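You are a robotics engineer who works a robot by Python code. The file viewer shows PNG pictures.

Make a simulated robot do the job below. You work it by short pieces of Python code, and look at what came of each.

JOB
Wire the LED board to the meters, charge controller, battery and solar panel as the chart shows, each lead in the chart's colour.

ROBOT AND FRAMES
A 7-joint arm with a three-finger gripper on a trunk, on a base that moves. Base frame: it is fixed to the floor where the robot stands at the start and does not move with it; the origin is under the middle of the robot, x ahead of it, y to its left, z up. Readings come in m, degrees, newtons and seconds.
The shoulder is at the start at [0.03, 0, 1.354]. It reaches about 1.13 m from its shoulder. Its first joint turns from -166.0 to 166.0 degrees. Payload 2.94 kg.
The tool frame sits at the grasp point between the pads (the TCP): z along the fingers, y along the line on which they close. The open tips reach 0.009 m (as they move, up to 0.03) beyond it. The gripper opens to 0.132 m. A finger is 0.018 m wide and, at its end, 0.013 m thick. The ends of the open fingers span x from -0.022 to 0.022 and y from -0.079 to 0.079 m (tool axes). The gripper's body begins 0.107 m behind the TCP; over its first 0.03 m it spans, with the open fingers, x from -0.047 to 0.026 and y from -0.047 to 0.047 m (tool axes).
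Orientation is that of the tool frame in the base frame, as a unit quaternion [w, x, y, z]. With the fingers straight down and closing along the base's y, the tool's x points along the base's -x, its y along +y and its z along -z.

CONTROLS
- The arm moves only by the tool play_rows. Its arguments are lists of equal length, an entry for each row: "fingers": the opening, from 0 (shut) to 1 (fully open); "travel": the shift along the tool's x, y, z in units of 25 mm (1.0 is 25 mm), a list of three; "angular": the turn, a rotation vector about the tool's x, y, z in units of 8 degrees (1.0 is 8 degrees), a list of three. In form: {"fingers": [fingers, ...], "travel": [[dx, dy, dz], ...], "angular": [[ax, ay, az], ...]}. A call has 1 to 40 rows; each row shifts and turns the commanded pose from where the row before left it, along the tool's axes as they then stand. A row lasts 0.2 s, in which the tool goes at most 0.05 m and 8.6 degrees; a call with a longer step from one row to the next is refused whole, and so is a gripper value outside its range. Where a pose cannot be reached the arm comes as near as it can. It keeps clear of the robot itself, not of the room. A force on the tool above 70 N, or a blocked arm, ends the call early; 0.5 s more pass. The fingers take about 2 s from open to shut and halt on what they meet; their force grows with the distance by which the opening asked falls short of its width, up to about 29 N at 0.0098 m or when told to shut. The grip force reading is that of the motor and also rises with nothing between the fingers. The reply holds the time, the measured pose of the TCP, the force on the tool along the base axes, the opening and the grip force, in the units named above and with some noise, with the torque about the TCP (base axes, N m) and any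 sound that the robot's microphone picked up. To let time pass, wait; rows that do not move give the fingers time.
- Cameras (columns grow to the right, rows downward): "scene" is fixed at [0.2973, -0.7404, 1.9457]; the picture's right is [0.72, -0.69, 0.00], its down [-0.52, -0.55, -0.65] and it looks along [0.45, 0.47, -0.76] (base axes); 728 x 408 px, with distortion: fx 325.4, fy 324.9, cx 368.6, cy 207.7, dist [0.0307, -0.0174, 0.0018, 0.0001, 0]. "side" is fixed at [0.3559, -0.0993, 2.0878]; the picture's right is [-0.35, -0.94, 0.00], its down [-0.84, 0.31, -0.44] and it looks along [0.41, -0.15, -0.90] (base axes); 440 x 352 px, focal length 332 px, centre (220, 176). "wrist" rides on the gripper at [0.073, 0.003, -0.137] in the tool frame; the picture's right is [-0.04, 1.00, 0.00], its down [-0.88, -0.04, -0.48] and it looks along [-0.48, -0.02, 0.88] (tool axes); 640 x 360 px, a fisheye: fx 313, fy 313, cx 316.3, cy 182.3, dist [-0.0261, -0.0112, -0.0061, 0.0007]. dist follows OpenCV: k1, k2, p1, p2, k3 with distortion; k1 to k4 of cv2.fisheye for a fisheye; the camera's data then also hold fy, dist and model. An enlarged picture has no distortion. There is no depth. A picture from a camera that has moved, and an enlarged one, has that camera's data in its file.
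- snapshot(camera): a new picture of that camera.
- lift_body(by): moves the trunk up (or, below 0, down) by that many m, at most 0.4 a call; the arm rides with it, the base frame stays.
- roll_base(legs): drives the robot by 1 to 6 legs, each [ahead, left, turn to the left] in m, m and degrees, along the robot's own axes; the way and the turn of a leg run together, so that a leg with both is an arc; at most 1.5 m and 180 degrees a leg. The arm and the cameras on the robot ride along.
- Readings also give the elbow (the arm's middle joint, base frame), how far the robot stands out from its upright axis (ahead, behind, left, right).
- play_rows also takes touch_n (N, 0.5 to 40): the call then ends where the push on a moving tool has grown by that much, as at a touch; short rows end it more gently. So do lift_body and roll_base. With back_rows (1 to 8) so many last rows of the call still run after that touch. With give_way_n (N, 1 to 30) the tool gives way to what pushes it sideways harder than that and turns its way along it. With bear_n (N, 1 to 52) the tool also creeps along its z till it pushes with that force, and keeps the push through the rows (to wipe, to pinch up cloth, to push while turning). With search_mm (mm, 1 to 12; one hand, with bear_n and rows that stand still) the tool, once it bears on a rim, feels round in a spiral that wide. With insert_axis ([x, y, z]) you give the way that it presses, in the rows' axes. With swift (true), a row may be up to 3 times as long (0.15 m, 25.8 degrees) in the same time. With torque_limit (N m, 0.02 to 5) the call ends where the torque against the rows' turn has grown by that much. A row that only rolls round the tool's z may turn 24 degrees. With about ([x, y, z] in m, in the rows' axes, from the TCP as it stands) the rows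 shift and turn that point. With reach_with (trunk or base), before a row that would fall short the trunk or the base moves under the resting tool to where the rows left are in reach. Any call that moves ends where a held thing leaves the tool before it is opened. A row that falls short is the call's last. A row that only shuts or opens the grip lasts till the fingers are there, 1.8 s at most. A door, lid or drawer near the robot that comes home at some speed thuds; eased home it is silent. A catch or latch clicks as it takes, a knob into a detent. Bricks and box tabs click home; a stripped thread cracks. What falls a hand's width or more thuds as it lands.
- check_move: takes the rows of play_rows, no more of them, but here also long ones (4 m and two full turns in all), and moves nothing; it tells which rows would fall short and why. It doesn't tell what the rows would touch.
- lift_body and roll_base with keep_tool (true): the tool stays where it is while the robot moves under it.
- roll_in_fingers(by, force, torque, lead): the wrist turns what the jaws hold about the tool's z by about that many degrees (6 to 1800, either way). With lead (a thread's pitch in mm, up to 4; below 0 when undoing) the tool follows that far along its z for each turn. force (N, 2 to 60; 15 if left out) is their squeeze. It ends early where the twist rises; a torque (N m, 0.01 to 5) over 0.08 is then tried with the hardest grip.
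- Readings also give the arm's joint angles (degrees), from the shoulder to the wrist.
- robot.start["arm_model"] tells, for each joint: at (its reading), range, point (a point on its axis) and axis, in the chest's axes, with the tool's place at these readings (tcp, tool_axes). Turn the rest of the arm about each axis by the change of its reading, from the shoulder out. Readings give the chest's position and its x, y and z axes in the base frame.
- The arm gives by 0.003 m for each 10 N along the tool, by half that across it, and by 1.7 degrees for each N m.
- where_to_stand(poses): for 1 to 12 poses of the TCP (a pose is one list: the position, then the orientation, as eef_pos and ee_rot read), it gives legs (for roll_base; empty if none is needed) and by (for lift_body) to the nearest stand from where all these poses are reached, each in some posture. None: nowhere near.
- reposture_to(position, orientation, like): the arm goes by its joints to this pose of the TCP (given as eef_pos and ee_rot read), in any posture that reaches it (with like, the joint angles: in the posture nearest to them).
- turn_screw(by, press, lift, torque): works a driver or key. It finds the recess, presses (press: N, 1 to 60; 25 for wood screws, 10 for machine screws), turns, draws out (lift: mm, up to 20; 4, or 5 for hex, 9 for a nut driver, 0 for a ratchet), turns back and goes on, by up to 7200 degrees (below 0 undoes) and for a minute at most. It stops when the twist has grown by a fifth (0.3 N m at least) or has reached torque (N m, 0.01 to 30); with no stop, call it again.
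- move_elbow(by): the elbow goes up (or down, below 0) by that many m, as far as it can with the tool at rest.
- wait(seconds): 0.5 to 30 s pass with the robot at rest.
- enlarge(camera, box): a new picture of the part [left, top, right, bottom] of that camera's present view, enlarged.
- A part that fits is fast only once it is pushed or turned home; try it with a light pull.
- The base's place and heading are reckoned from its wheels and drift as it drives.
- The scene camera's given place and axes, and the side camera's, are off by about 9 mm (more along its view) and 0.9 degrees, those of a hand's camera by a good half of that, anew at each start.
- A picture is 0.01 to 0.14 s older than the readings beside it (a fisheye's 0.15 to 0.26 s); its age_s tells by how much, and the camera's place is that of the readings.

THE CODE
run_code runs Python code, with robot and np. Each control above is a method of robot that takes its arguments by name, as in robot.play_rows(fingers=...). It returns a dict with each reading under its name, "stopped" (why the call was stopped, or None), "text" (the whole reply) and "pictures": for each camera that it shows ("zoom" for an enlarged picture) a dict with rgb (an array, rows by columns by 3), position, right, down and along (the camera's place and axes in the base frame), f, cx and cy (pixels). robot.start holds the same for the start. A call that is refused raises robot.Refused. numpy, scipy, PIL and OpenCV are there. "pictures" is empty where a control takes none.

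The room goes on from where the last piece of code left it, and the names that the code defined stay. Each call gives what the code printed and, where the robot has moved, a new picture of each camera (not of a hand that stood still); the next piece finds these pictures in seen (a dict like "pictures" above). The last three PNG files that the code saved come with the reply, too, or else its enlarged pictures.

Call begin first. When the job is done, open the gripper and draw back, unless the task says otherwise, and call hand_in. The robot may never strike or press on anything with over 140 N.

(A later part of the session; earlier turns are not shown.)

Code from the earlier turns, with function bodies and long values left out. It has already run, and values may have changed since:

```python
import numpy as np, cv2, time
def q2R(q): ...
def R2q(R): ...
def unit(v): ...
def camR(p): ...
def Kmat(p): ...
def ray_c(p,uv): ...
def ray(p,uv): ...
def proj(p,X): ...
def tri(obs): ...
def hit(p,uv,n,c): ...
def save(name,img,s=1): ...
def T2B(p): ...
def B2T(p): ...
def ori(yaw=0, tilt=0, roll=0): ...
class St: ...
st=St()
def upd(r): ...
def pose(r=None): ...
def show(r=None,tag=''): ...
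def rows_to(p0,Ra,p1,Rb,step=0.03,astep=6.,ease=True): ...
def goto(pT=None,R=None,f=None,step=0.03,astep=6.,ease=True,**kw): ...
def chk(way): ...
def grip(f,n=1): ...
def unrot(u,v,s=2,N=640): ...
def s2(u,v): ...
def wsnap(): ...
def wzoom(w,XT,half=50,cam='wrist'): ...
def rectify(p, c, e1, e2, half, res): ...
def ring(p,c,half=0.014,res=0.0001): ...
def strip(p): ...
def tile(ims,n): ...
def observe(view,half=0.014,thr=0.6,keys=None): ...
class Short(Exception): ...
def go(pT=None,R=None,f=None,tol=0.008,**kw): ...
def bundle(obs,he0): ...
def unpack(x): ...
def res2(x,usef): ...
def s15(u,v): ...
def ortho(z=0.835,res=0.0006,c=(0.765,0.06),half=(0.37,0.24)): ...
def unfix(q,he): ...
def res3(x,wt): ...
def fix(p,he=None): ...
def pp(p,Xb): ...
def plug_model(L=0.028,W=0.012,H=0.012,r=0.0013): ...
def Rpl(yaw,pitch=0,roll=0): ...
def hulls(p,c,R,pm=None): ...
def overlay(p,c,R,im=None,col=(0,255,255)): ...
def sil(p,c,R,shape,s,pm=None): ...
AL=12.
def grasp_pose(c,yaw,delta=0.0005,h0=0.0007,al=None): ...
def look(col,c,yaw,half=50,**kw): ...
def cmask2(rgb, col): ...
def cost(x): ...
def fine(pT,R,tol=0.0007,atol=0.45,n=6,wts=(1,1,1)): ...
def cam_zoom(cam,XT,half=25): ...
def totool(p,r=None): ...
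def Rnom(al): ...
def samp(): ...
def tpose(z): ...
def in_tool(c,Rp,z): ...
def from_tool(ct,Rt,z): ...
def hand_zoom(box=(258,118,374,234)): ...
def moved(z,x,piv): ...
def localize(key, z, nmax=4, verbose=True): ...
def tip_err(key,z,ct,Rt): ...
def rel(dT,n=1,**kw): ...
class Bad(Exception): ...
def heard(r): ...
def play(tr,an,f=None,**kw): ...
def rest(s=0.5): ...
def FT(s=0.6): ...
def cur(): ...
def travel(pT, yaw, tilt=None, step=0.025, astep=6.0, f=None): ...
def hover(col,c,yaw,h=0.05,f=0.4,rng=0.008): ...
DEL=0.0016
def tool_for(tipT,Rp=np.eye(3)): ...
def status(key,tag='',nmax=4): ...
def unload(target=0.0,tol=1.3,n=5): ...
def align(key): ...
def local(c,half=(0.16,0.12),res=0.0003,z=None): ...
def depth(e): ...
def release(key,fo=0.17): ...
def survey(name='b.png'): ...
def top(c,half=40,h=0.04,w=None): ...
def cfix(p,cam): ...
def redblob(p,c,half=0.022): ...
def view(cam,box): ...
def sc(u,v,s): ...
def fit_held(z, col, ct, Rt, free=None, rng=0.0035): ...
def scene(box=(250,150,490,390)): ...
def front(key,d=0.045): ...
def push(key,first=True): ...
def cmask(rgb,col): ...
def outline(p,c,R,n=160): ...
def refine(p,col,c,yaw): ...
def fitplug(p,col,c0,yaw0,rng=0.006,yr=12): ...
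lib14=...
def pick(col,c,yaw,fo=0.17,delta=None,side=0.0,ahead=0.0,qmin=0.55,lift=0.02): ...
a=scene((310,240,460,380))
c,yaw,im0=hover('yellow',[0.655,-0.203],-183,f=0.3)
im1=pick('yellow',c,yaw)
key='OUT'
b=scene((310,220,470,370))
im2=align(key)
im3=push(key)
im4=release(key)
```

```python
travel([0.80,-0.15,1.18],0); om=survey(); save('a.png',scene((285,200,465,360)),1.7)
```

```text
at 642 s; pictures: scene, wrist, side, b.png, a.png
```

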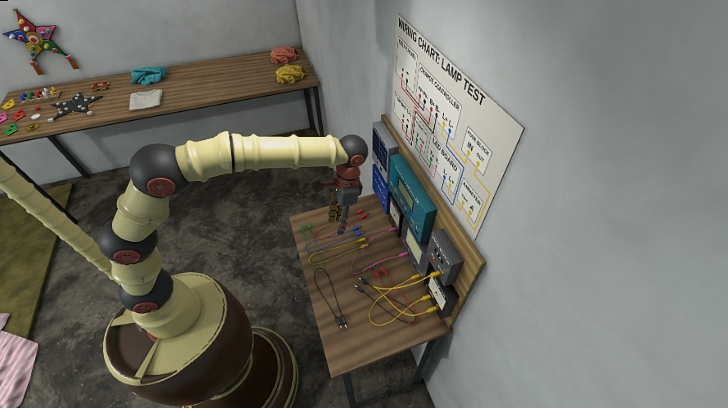

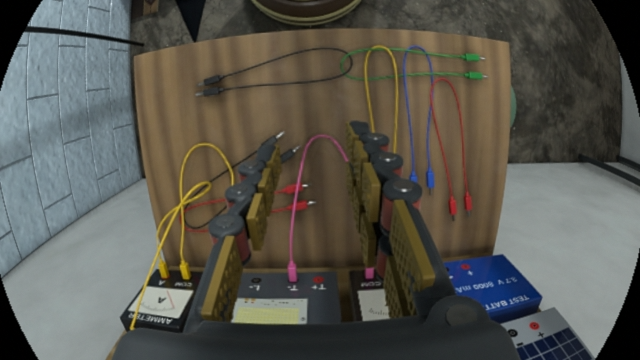

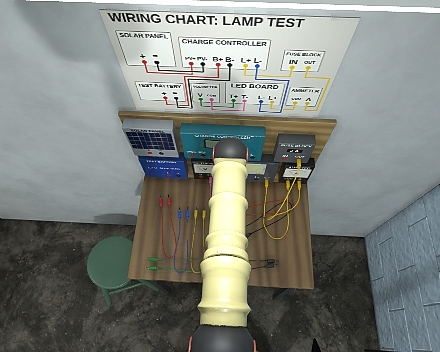

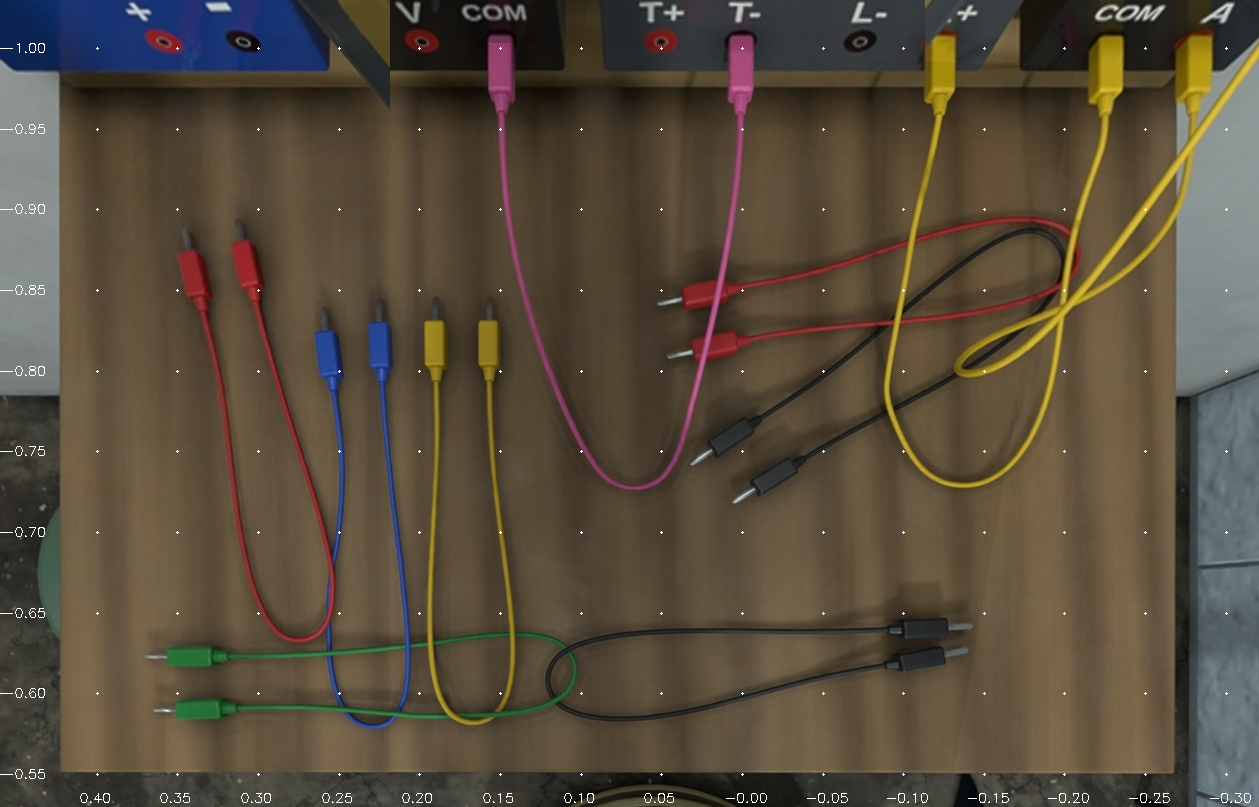

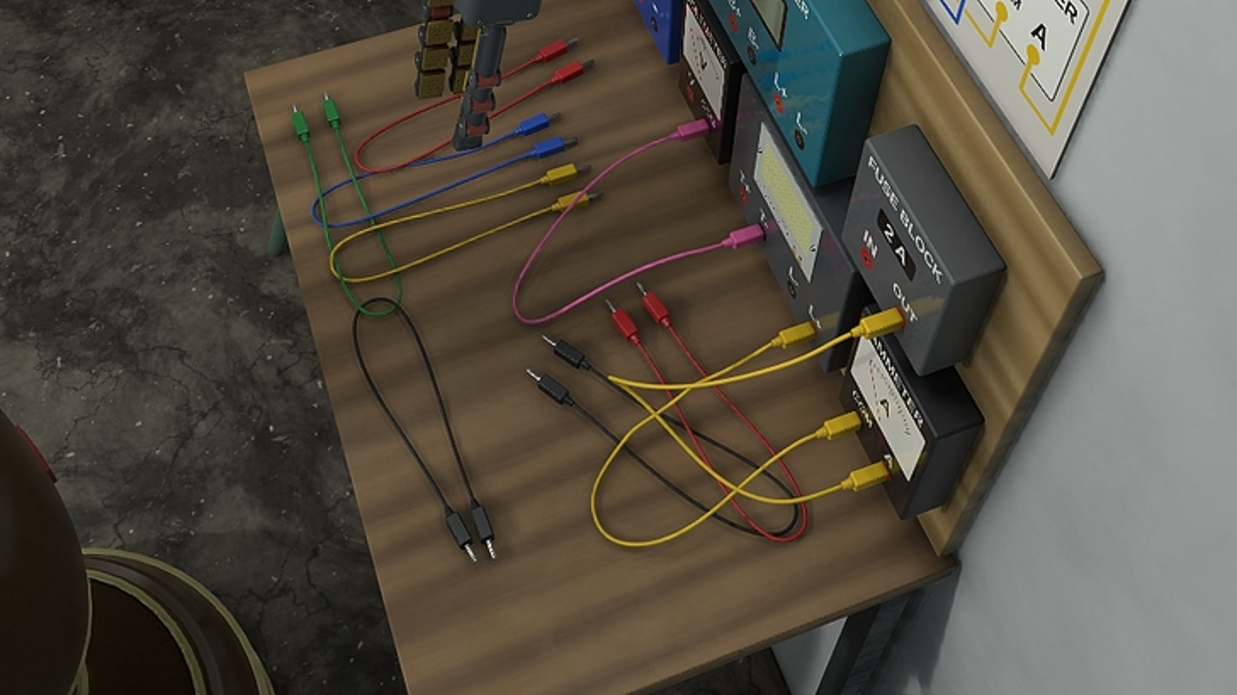

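```python
lib15 = r'''
def place(c,yaw,fo=0.17,up=0.07):
    p,R=grasp_pose([c[0],c[1],0],yaw,DEL)
    travel(p+[0,0,0.025],yaw,step=0.012); travel(p+[0,0,0.008],yaw,step=0.006)
    r=rel([0,0,-0.008],6,touch_n=2.5); grip(fo)
    rel([0,0,0.02],3); rel([0,0,up-0.02],3)
'''
open('lib15.py','w').write(lib15); exec(lib15)
travel([0.77,0.16,0.97],0,f=0.24)
c,yaw,im0=hover('yellow',[0.815,0.159],0,f=0.24)
im1=pick('yellow',c,yaw)
travel([0.78,0.155,0.94],-5,step=0.012); travel([0.735,0.07,0.96],-40,step=0.012); travel([0.68,-0.02,0.92],-70,step=0.012)
place([0.668,-0.055],-78)
save('a.png',tile([im0,im1],2),0.7); save('b.png',scene((285,200,465,360)),1.7)
```

```text
plug yellow [0.8146 0.1577 0.8057] 0.0 fill 0.97
at table: along 1.4 across -0.9 dz -2.0 eefz 0.8336 fit 0.97
at table: along 0.0 across 0.8 dz -0.4 eefz 0.8317 fit 0.97
gap 0.0123 grip 28.9 F [-0.5 -0.2  0. ]
held [-0.0098 -0.0001  0.0304] [0.7 0. ] 2.24 gap 0.0123
at 679 s; pictures: scene, wrist, side, a.png, b.png
```

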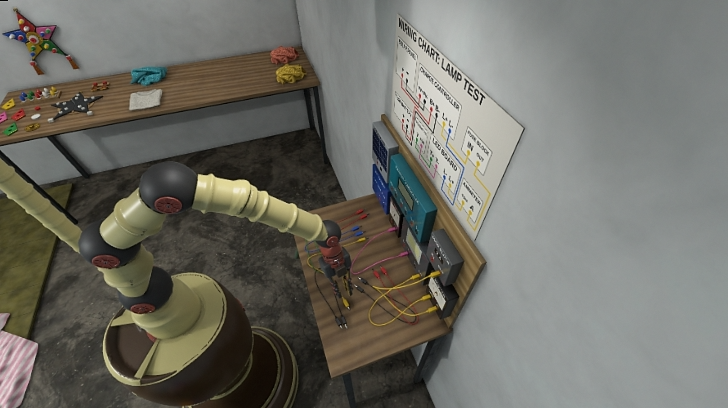

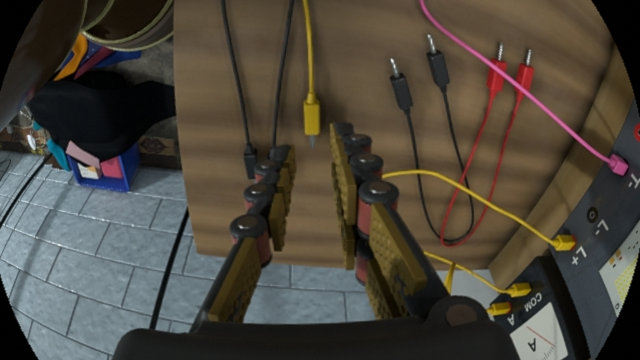

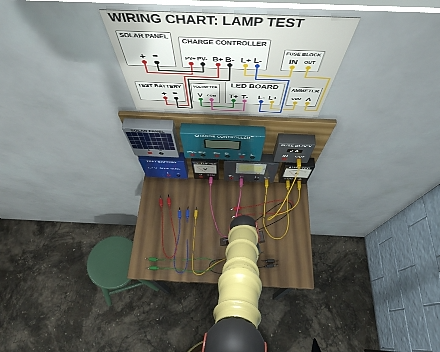

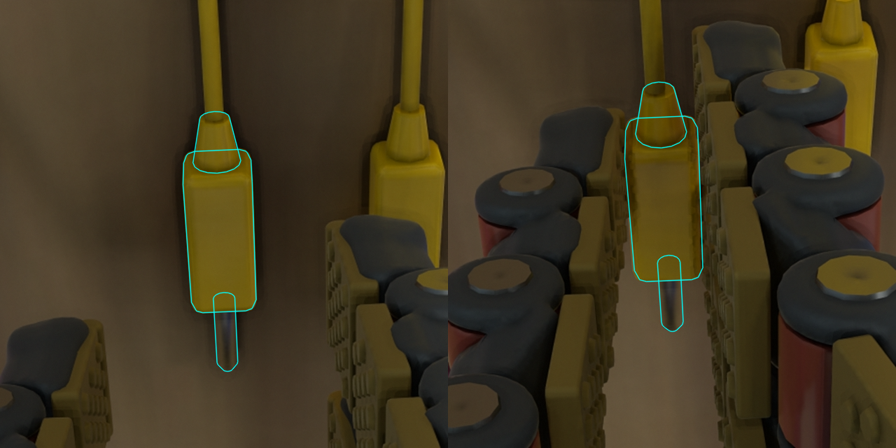

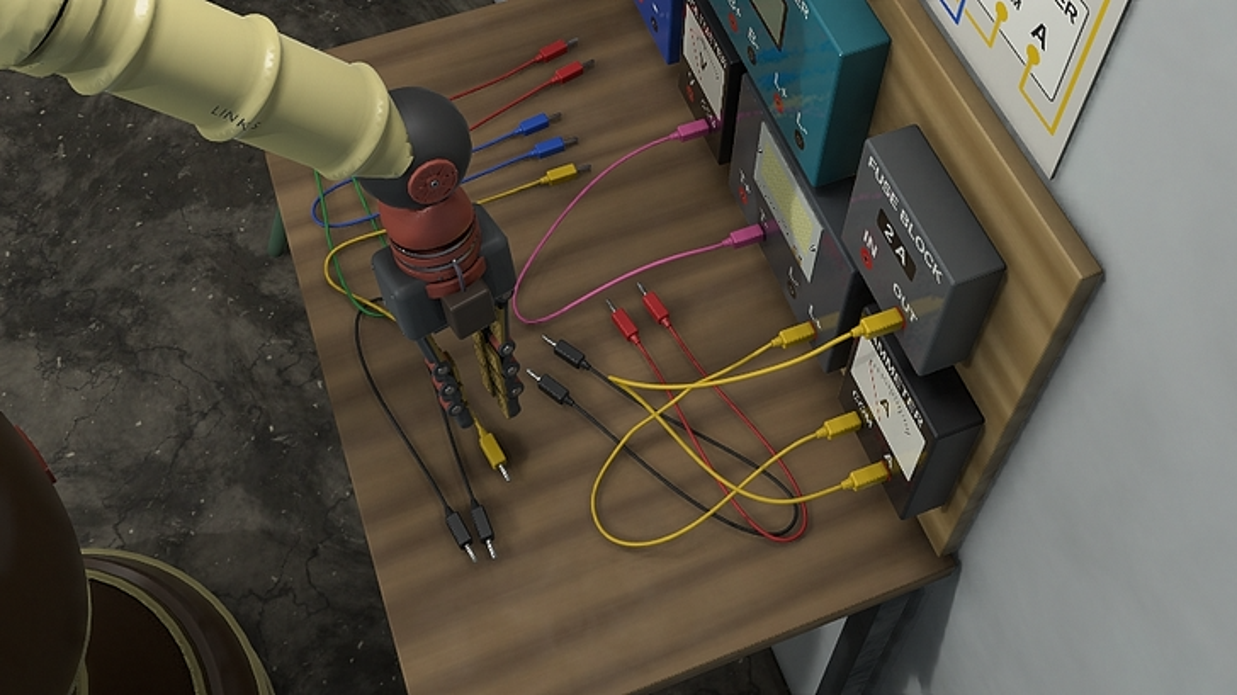

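```python
travel([0.70,0.05,0.98],-40,f=0.24); travel([0.78,0.19,0.97],0)
c,yaw,im0=hover('yellow',[0.815,0.191],0,f=0.24)
im1=pick('yellow',c,yaw)
travel([0.78,0.18,0.94],-5,step=0.012); travel([0.74,0.08,0.96],-40,step=0.012); travel([0.70,-0.02,0.92],-65,step=0.012)
place([0.70,-0.068],-72)
travel([0.69,-0.03,1.0],-40); om=survey()
```

```text
plug yellow [0.8154 0.1913 0.8057] 0.4 fill 0.97
at table: along 0.0 across 0.2 dz -0.5 eefz 0.8333 fit 0.97
gap 0.0119 grip 28.4 F [-0.1 -0.1  0.3]
held [-0.0105 -0.0001  0.0306] [1.3 0. ] 2.62 gap 0.0119
at 723 s; pictures: scene, wrist, side, b.png
```

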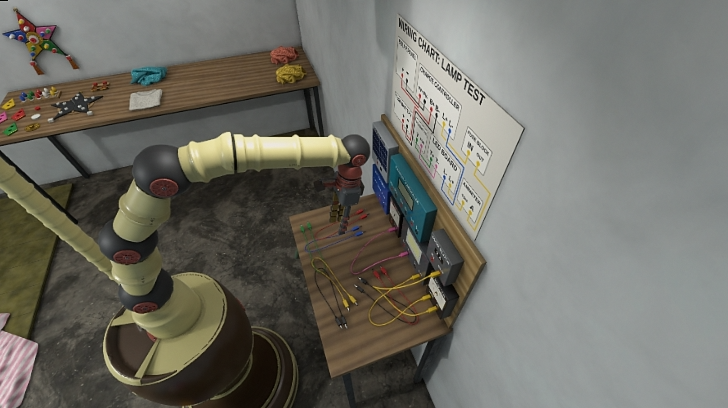

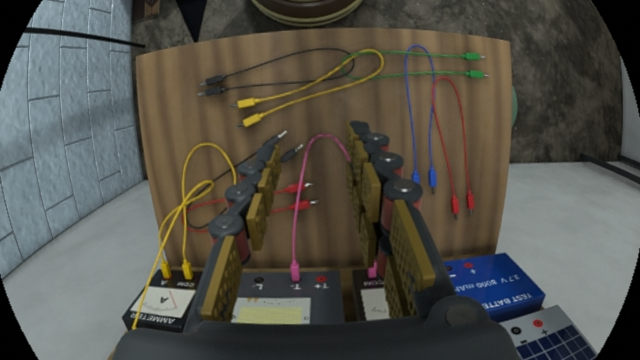

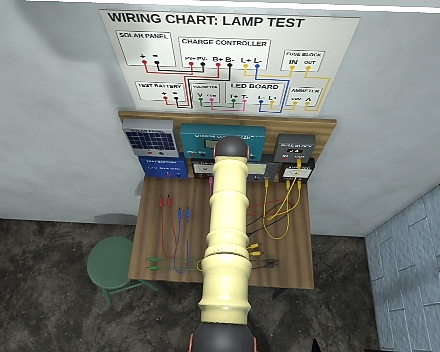

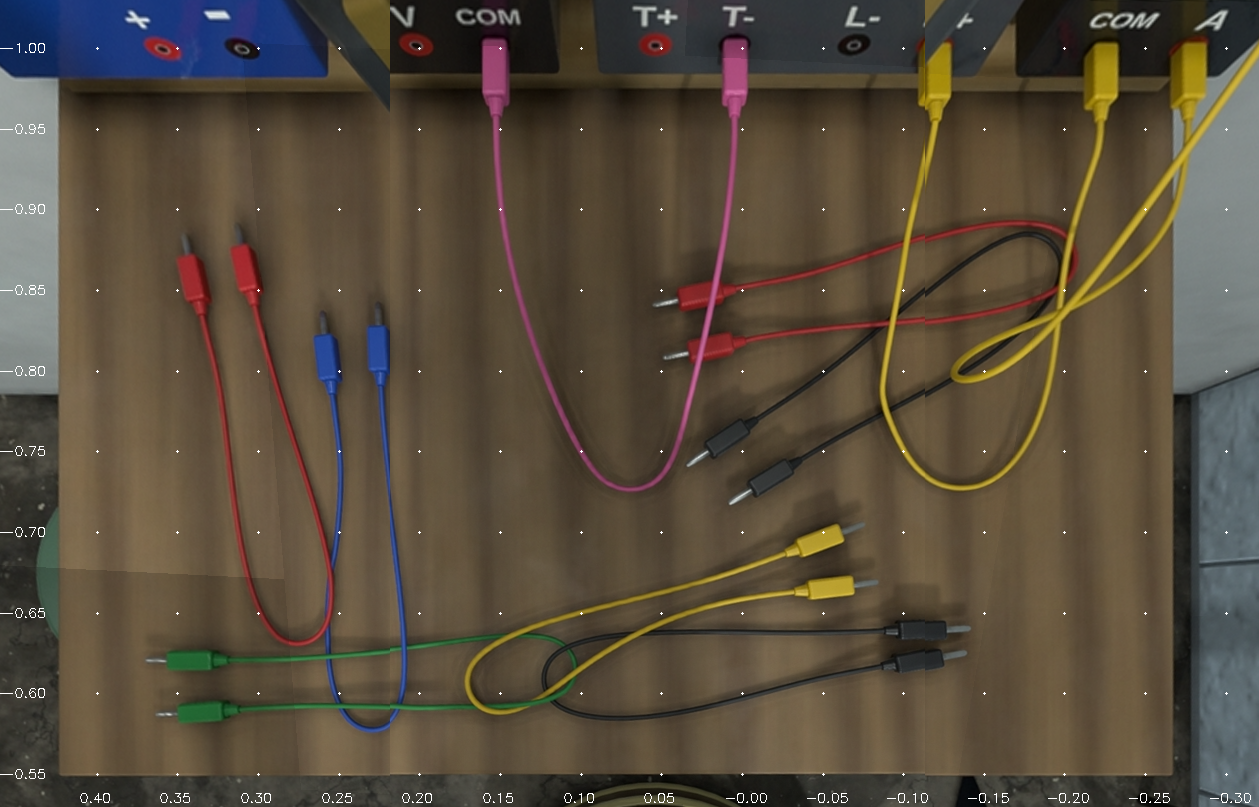

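```python
travel([0.78,0.22,0.97],0,f=0.26)
c,yaw,im0=hover('blue',[0.814,0.225],0,f=0.26)
im1=pick('blue',c,yaw)
travel([0.78,0.21,0.93],-5,step=0.012); travel([0.74,0.13,0.94],-35,step=0.012); travel([0.70,0.07,0.91],-60,step=0.012)
place([0.692,0.035],-68,fo=0.16)
travel([0.66,0.25,1.0],30,f=0.3); save('a.png',tile([im0,im1],2),0.7); save('b.png',scene((285,200,465,360)),1.7)
```

```text
plug blue [0.8142 0.2261 0.8057] 2.0 fill 0.97
at table: along 0.4 across 1.0 dz -0.3 eefz 0.8329 fit 0.97
gap 0.0117 grip 28.5 F [-0.8  0.1  0.1]
held [-0.01   -0.0001  0.0304] [0.3 0. ] 4.17 gap 0.0117
at 761 s; pictures: scene, wrist, side, a.png, b.png
```

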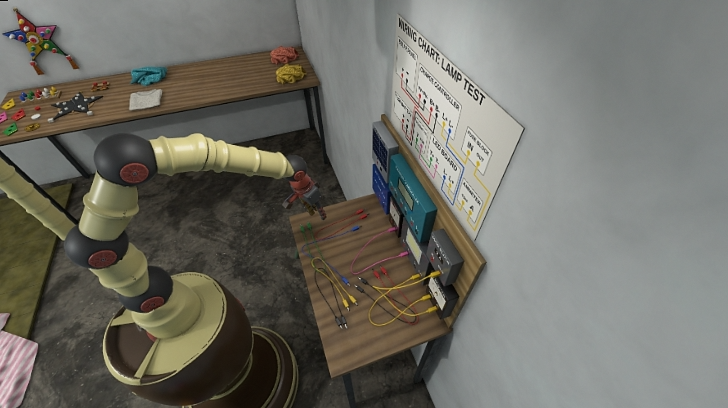

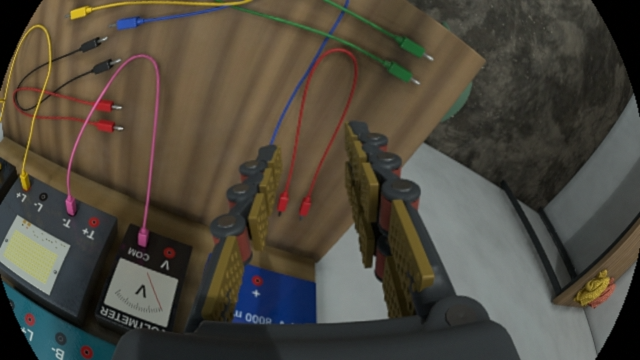

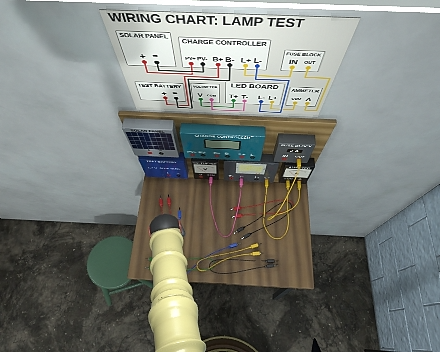

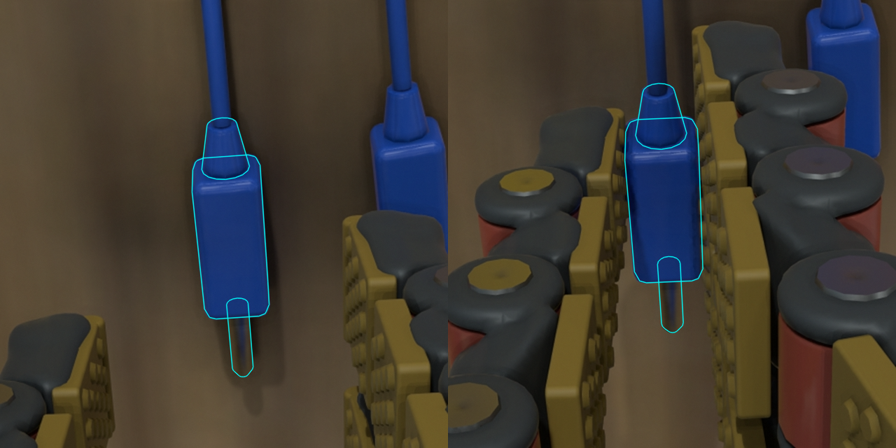

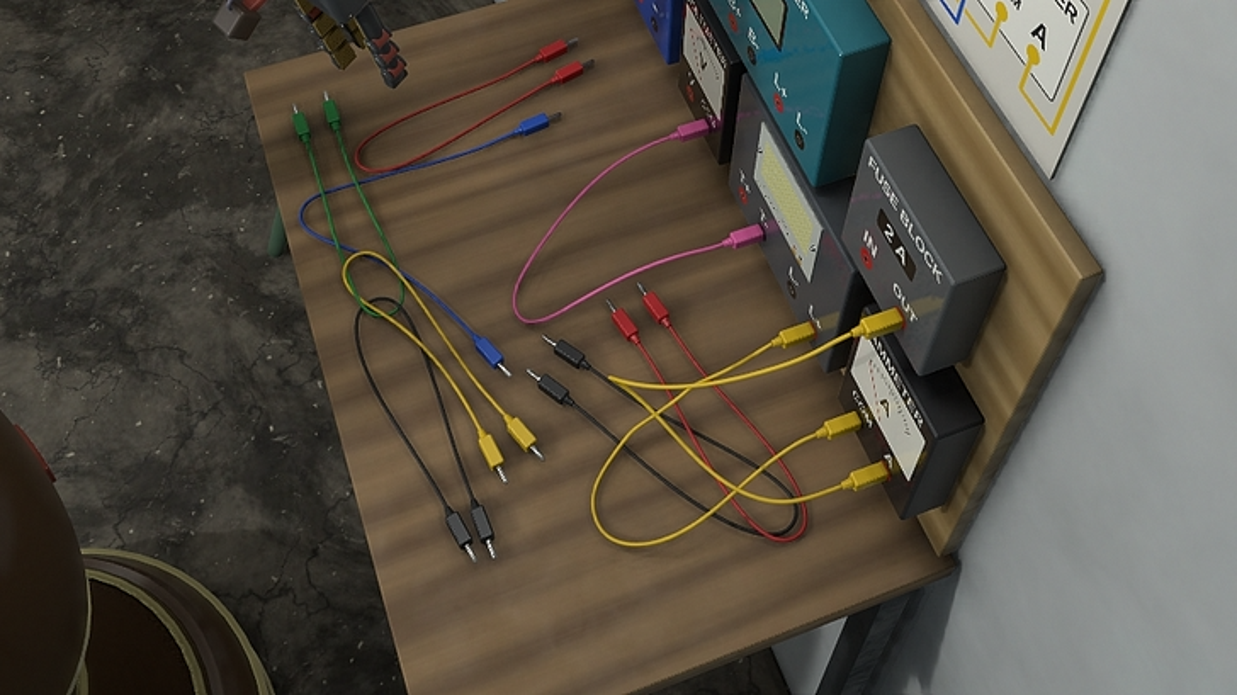

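```python
travel([0.63,0.32,0.96],88,f=0.26); print(st.r['joint angles'])
c,yaw,im0=hover('green',[0.622,0.342],88,f=0.26)
im1=pick('green',c,yaw)
travel([0.68,0.31,0.89],65,step=0.012); travel([0.76,0.25,0.90],35,step=0.012); travel([0.81,0.185,0.89],15,step=0.012)
place([0.835,0.178],12)
travel([0.70,0.28,1.0],50,f=0.26); save('a.png',tile([im0,im1],2),0.7); save('b.png',scene((285,200,425,320)),1.7)
```

```text
[1.4, 6.6, 32.3, 92.0, 15.2, 44.9, -75.8]
plug green [0.6227 0.3408 0.8057] 90.1 fill 0.97
at table: along 0.7 across 0.9 dz -0.5 eefz 0.8331 fit 0.97
gap 0.0119 grip 28.6 F [0.2 0.8 0.5]
held [-0.0095 -0.0001  0.0304] [-0.2  0. ] 2.68 gap 0.0119
at 794 s; pictures: scene, wrist, side, a.png, b.png
```

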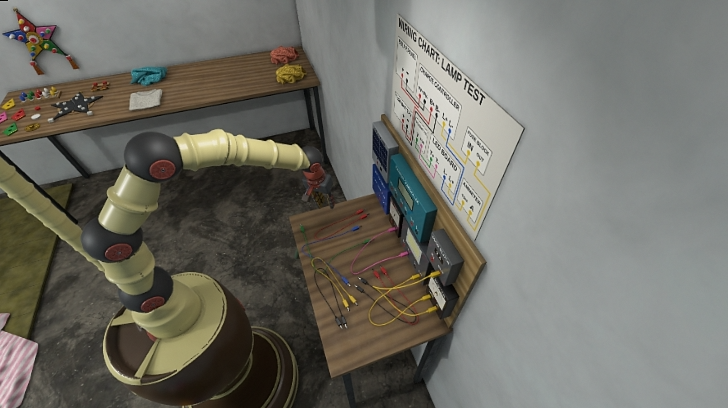

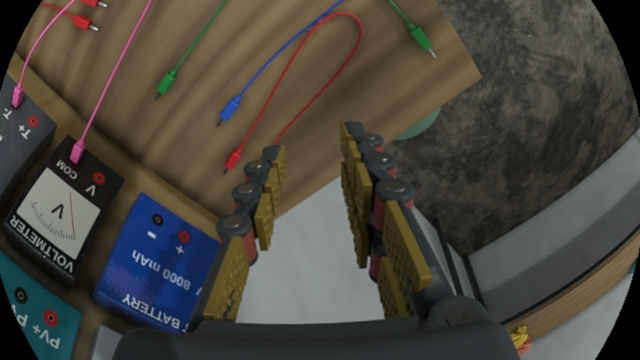

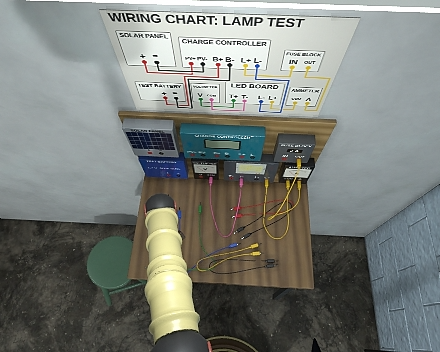

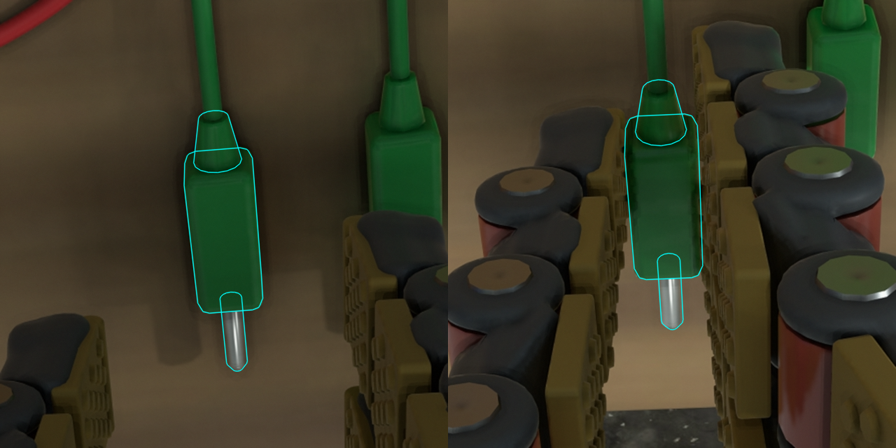

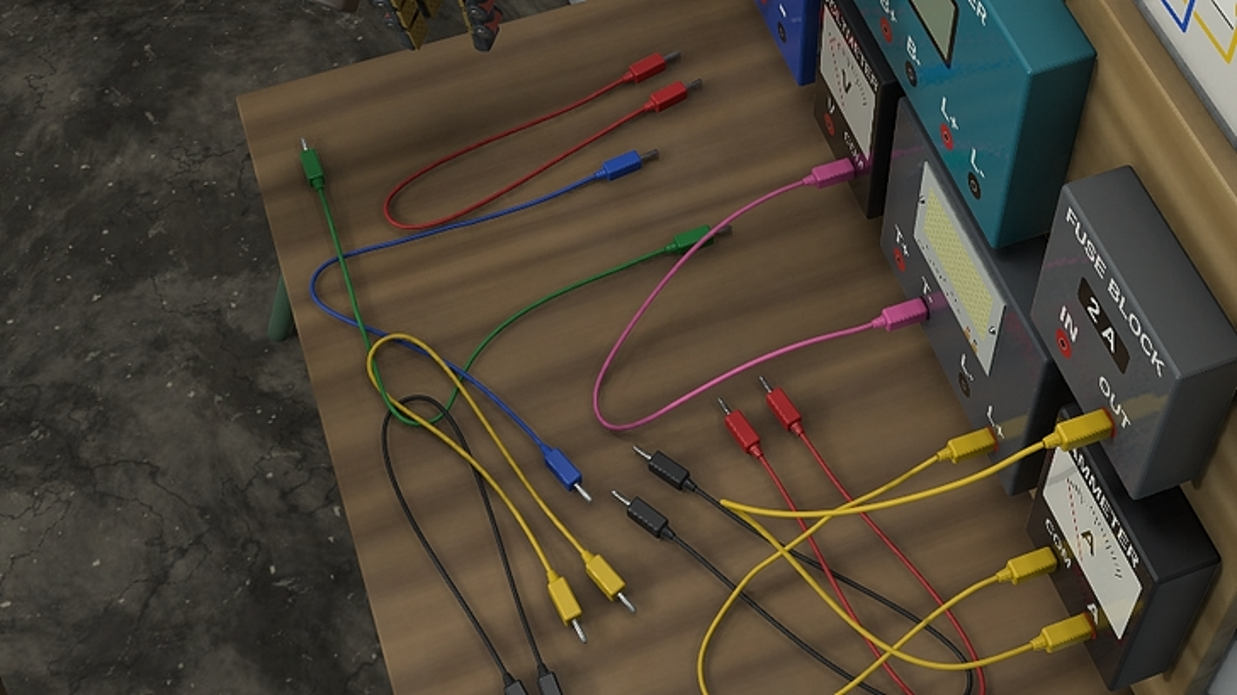

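```python
travel([0.60,0.31,0.96],90,f=0.3); print(st.r['joint angles'])
c,yaw,im0=hover('green',[0.589,0.332],90,f=0.3,rng=0.01)
im1=pick('green',c,yaw)
travel([0.65,0.31,0.89],65,step=0.012); travel([0.73,0.265,0.90],40,step=0.012); travel([0.79,0.22,0.89],15,step=0.012)
place([0.825,0.218],12)
travel([0.74,0.20,1.0],0,f=0.26); om=survey(); save('a.png',scene((285,200,425,320)),1.7)
```

```text
[1.1, 2.6, 33.3, 96.9, 16.4, 43.1, -78.8]
plug green [0.5904 0.3367 0.8057] 92.1 fill 0.97
at table: along -0.6 across 0.6 dz 0.2 eefz 0.8341 fit 0.96
gap 0.0122 grip 29.0 F [-0.6 -0.9  0.4]
held [-0.009  -0.0001  0.0301] [0.5 0. ] 2.58 gap 0.0122
at 834 s; pictures: scene, wrist, side, b.png, a.png
```

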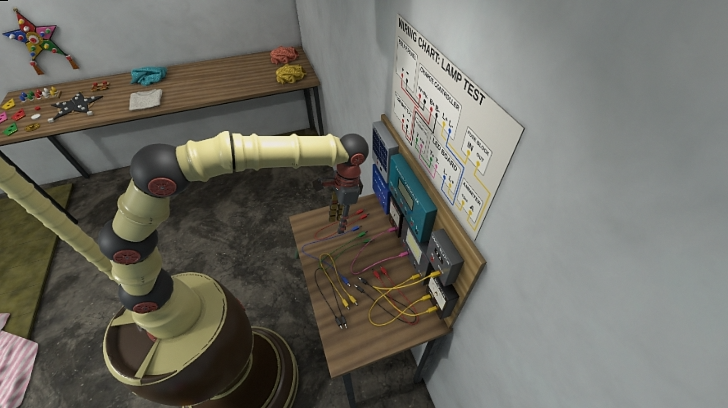

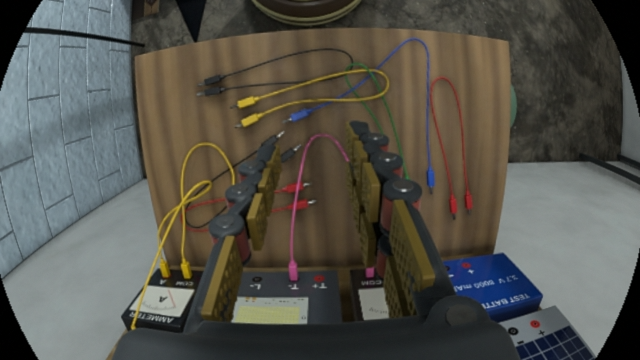

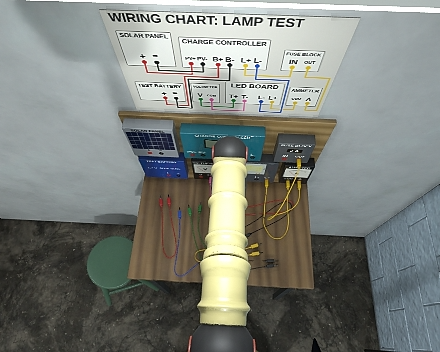

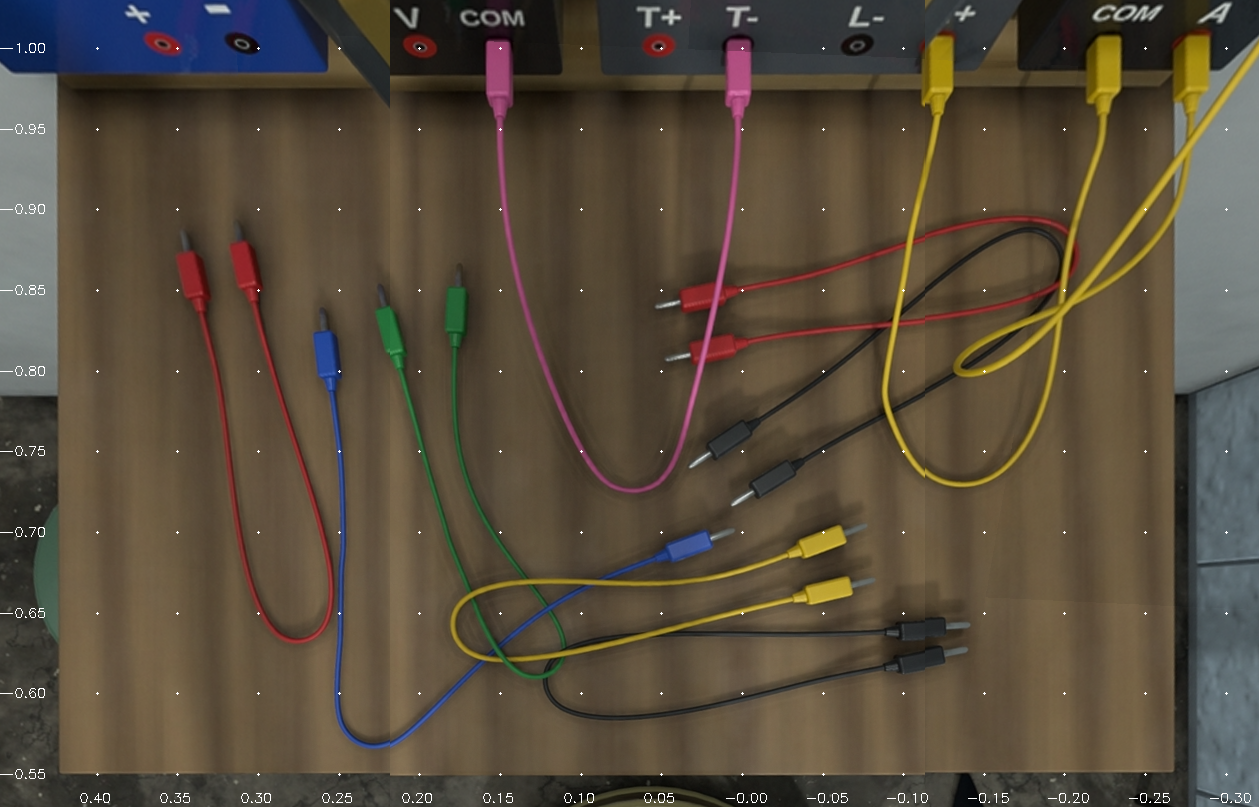

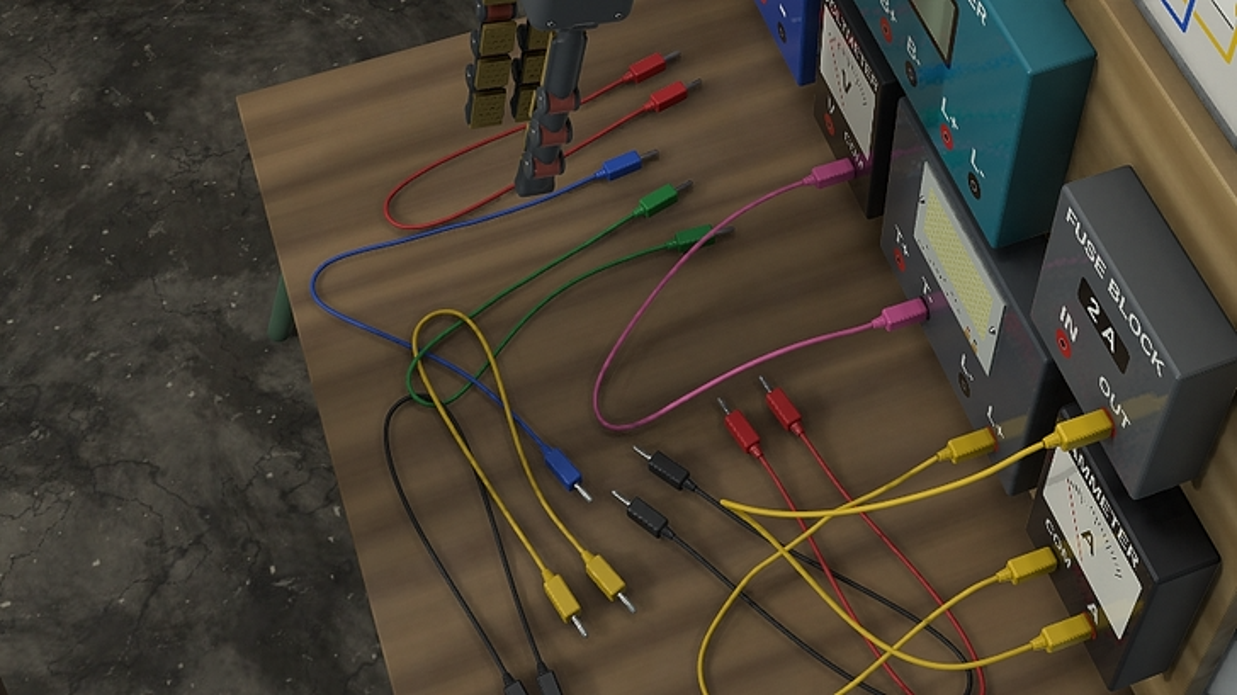

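```python
travel([0.80,0.18,0.97],0,f=0.26)
c,yaw,im0=hover('green',[0.837,0.178],-2,f=0.26)
im1=pick('green',c,yaw); key='T+'
travel([0.82,0.175,0.96],0,step=0.012); travel([0.83,0.07,0.96],0,step=0.012); travel(front(key),0,step=0.012); rest()
im2=align(key); im3=push(key); im4=release(key)
save('a.png',tile([im1,im2,im3,im4],2),0.7)
travel([0.80,0.10,1.03],0); travel([0.76,0.20,1.03],0,0,f=0.7); rest(); save('b.png',local([0.76,0.16],(0.16,0.14),0.00035))
```

```text
plug green [0.8366 0.1764 0.8057] -3.3 fill 0.97
at table: along 0.7 across -1.1 dz -0.3 eefz 0.8335 fit 0.97
gap 0.0118 grip 25.5 F [-0.4  0.4  1.1]
held [-0.0099 -0.0001  0.0305] [0.1 0. ] 2.38 gap 0.0118
in hand [-0.  0.] 3.09
far tip [-15.8  -0.7   0.9] ang [-0.1  0.5  0.3] F [-0.9 -0.5  0.2] Tq [-0.    0.01 -0.02] gap 0.0118
near tip [-4.7 -0.3  0.6] ang [-0.1  0.4  0.3] F [ 0.2 -0.8  0.8] Tq [ 0.01 -0.01  0.02] gap 0.0118
enter tip [ 4.  -0.  -0.2] ang [0.2 0.3 0.5] F [-0.9  3.2 -1.3] Tq [0.08 0.01 0.12] gap 0.0118
   SOUND 871.5 ['heard: snap']
seat tip [16.6  0.3 -0.4] ang [ 0.1 -0.6  0.1] F [-17.6  -1.9   2.3] Tq [-0.07  0.23 -0.03] gap 0.0118
depth 16.3
pull tip [16.5  0.3 -0.1] ang [0.1 0.3 0.2] F [ 2.1 -1.4 -0.1] Tq [-0.05 -0.06  0.03] gap 0.0118
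at 892 s; pictures: scene, wrist, side, a.png, b.png
```

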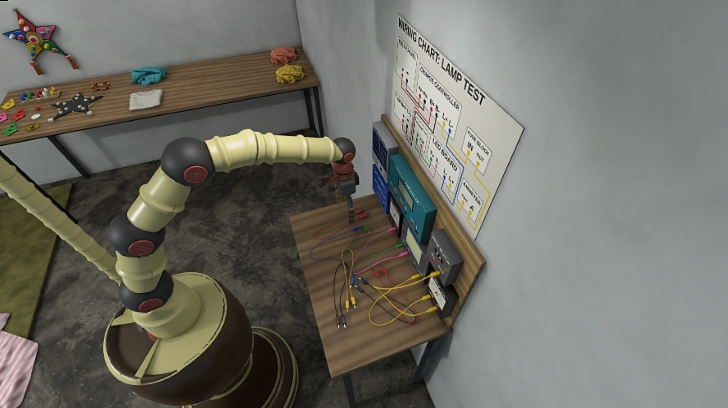

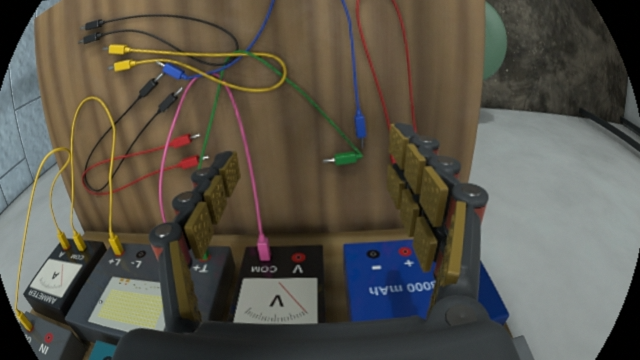

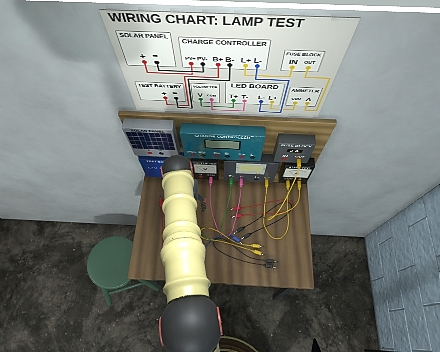

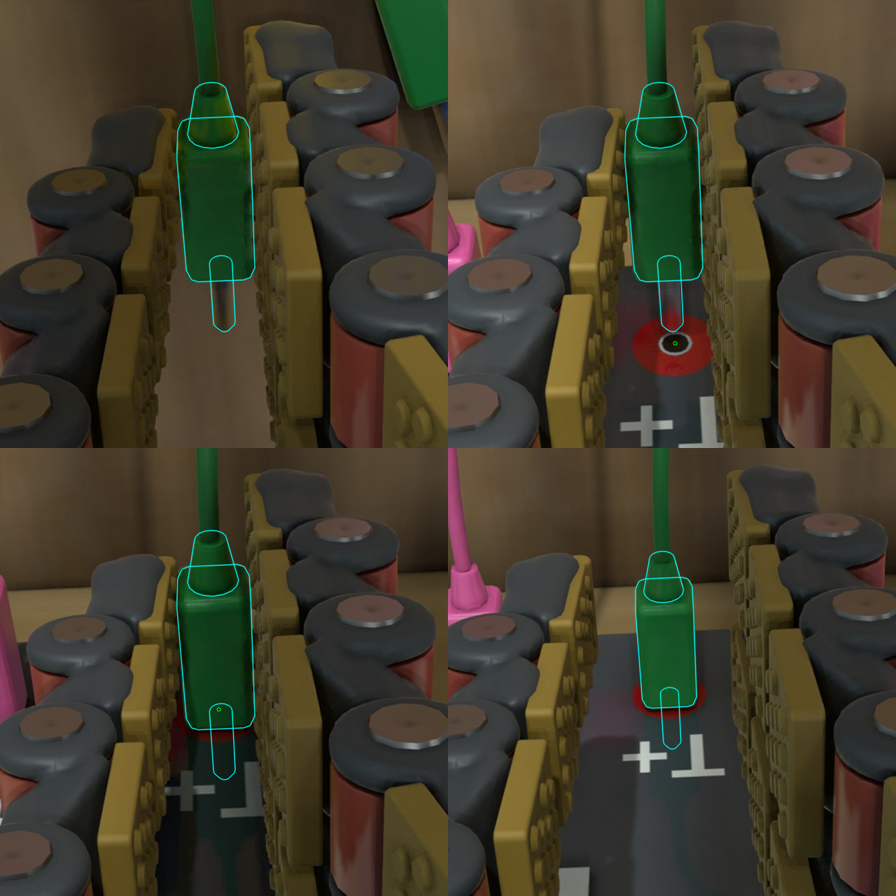

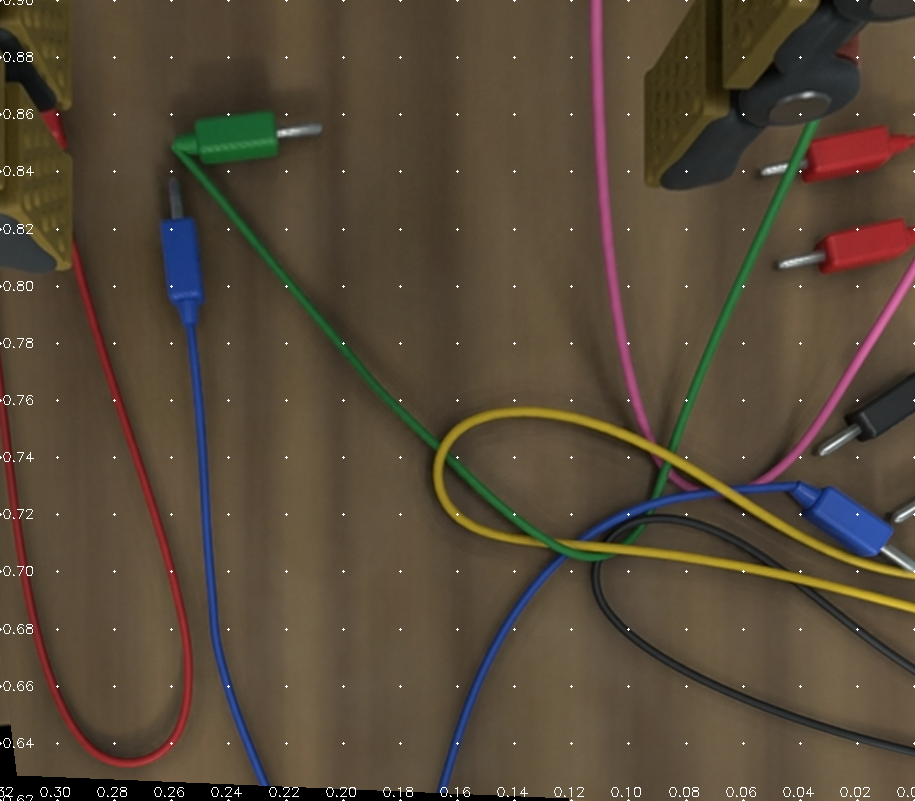

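```python
lib16 = r'''
def place(c,yaw,fo=0.17,up=0.07):
    R=ori(yaw,AL); p=np.array([c[0],c[1],0])-B2T(R@st.ct); p[2]=grasp_pose([0,0,0],yaw)[0][2]
    travel(p+[0,0,0.025],yaw,step=0.012); travel(p+[0,0,0.008],yaw,step=0.006)
    r=rel([0,0,-0.008],6,touch_n=2.5); grip(fo)
    rel([0,0,0.02],3); rel([0,0,up-0.02],3)
'''
open('lib16.py','w').write(lib16); exec(lib16)
travel([0.83,0.24,0.99],-84,f=0.3); print(st.r['joint angles'])
c,yaw,im0=hover('green',[0.852,0.237],-84,f=0.3)
save('a.png',im0); save('b.png',scene((330,205,400,260)),1.5)
```

```text
[5.0, 35.4, 17.2, 59.9, -12.2, 70.5, 107.3]
plug green [0.8512 0.2378 0.8057] -83.2 fill 0.904
at 898 s; pictures: scene, wrist, side, a.png, b.png
```

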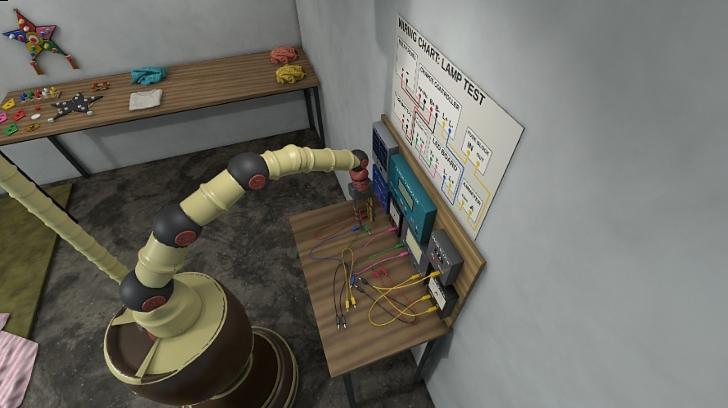

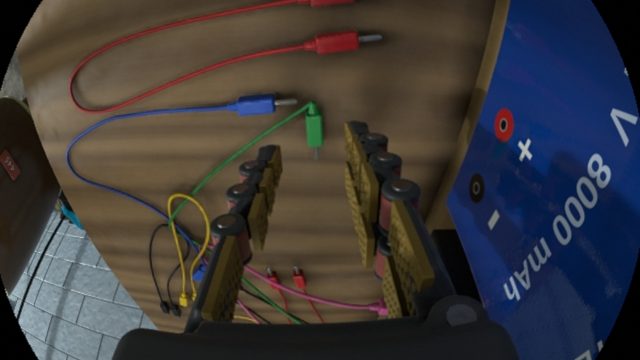

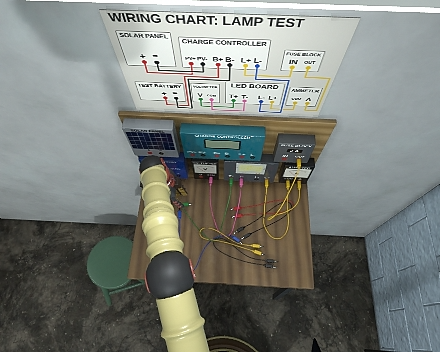

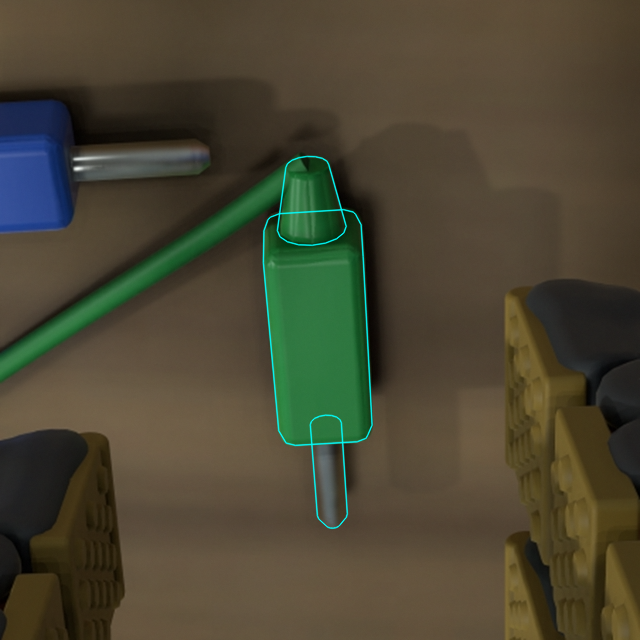

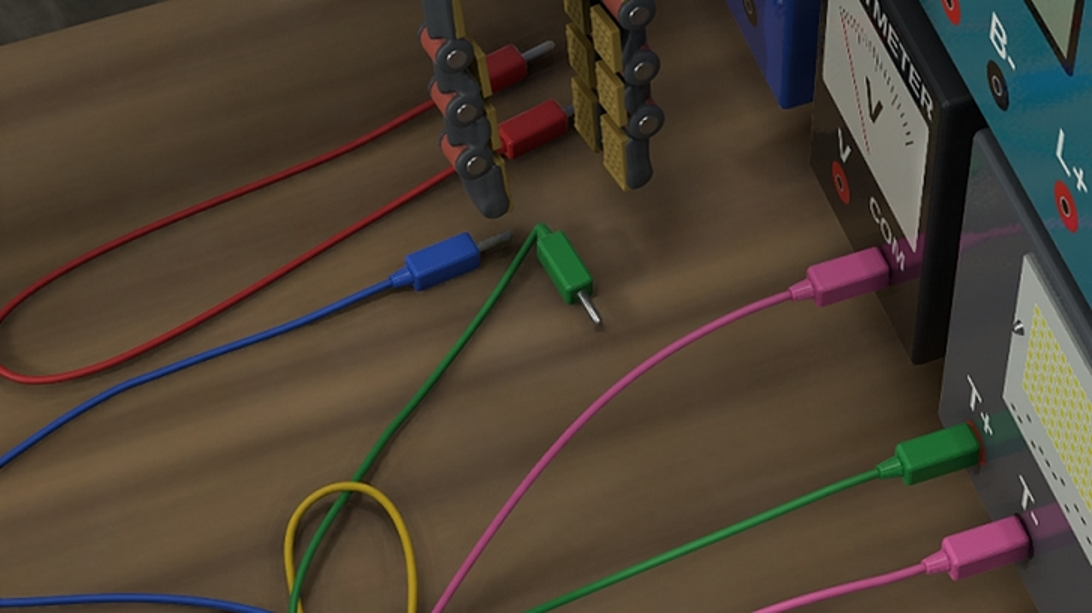

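```python
im1=pick('green',c,yaw,fo=0.155,delta=-0.015,qmin=0.4)
travel([0.84,0.225,0.875],-40,step=0.01); travel([0.83,0.21,0.87],18,step=0.01)
place([0.845,0.215],18,up=0.05); rest()
c,yaw,im0=hover('green',[0.845,0.215],18,f=0.26)
save('a.png',tile([im1,im0],2),0.7); save('b.png',scene((300,205,420,310)),1.5)
```

```text
at table: along 0.8 across -0.3 dz -1.1 eefz 0.8327 fit 0.88
gap 0.012 grip 28.6 F [-0.2 -0.4  0.2]
held [ 0.0058 -0.0001  0.0272] [0.5 0. ] 3.51 gap 0.012
plug green [0.8457 0.2161 0.8057] 18.8 fill 0.91
at 924 s; pictures: scene, wrist, side, a.png, b.png
```

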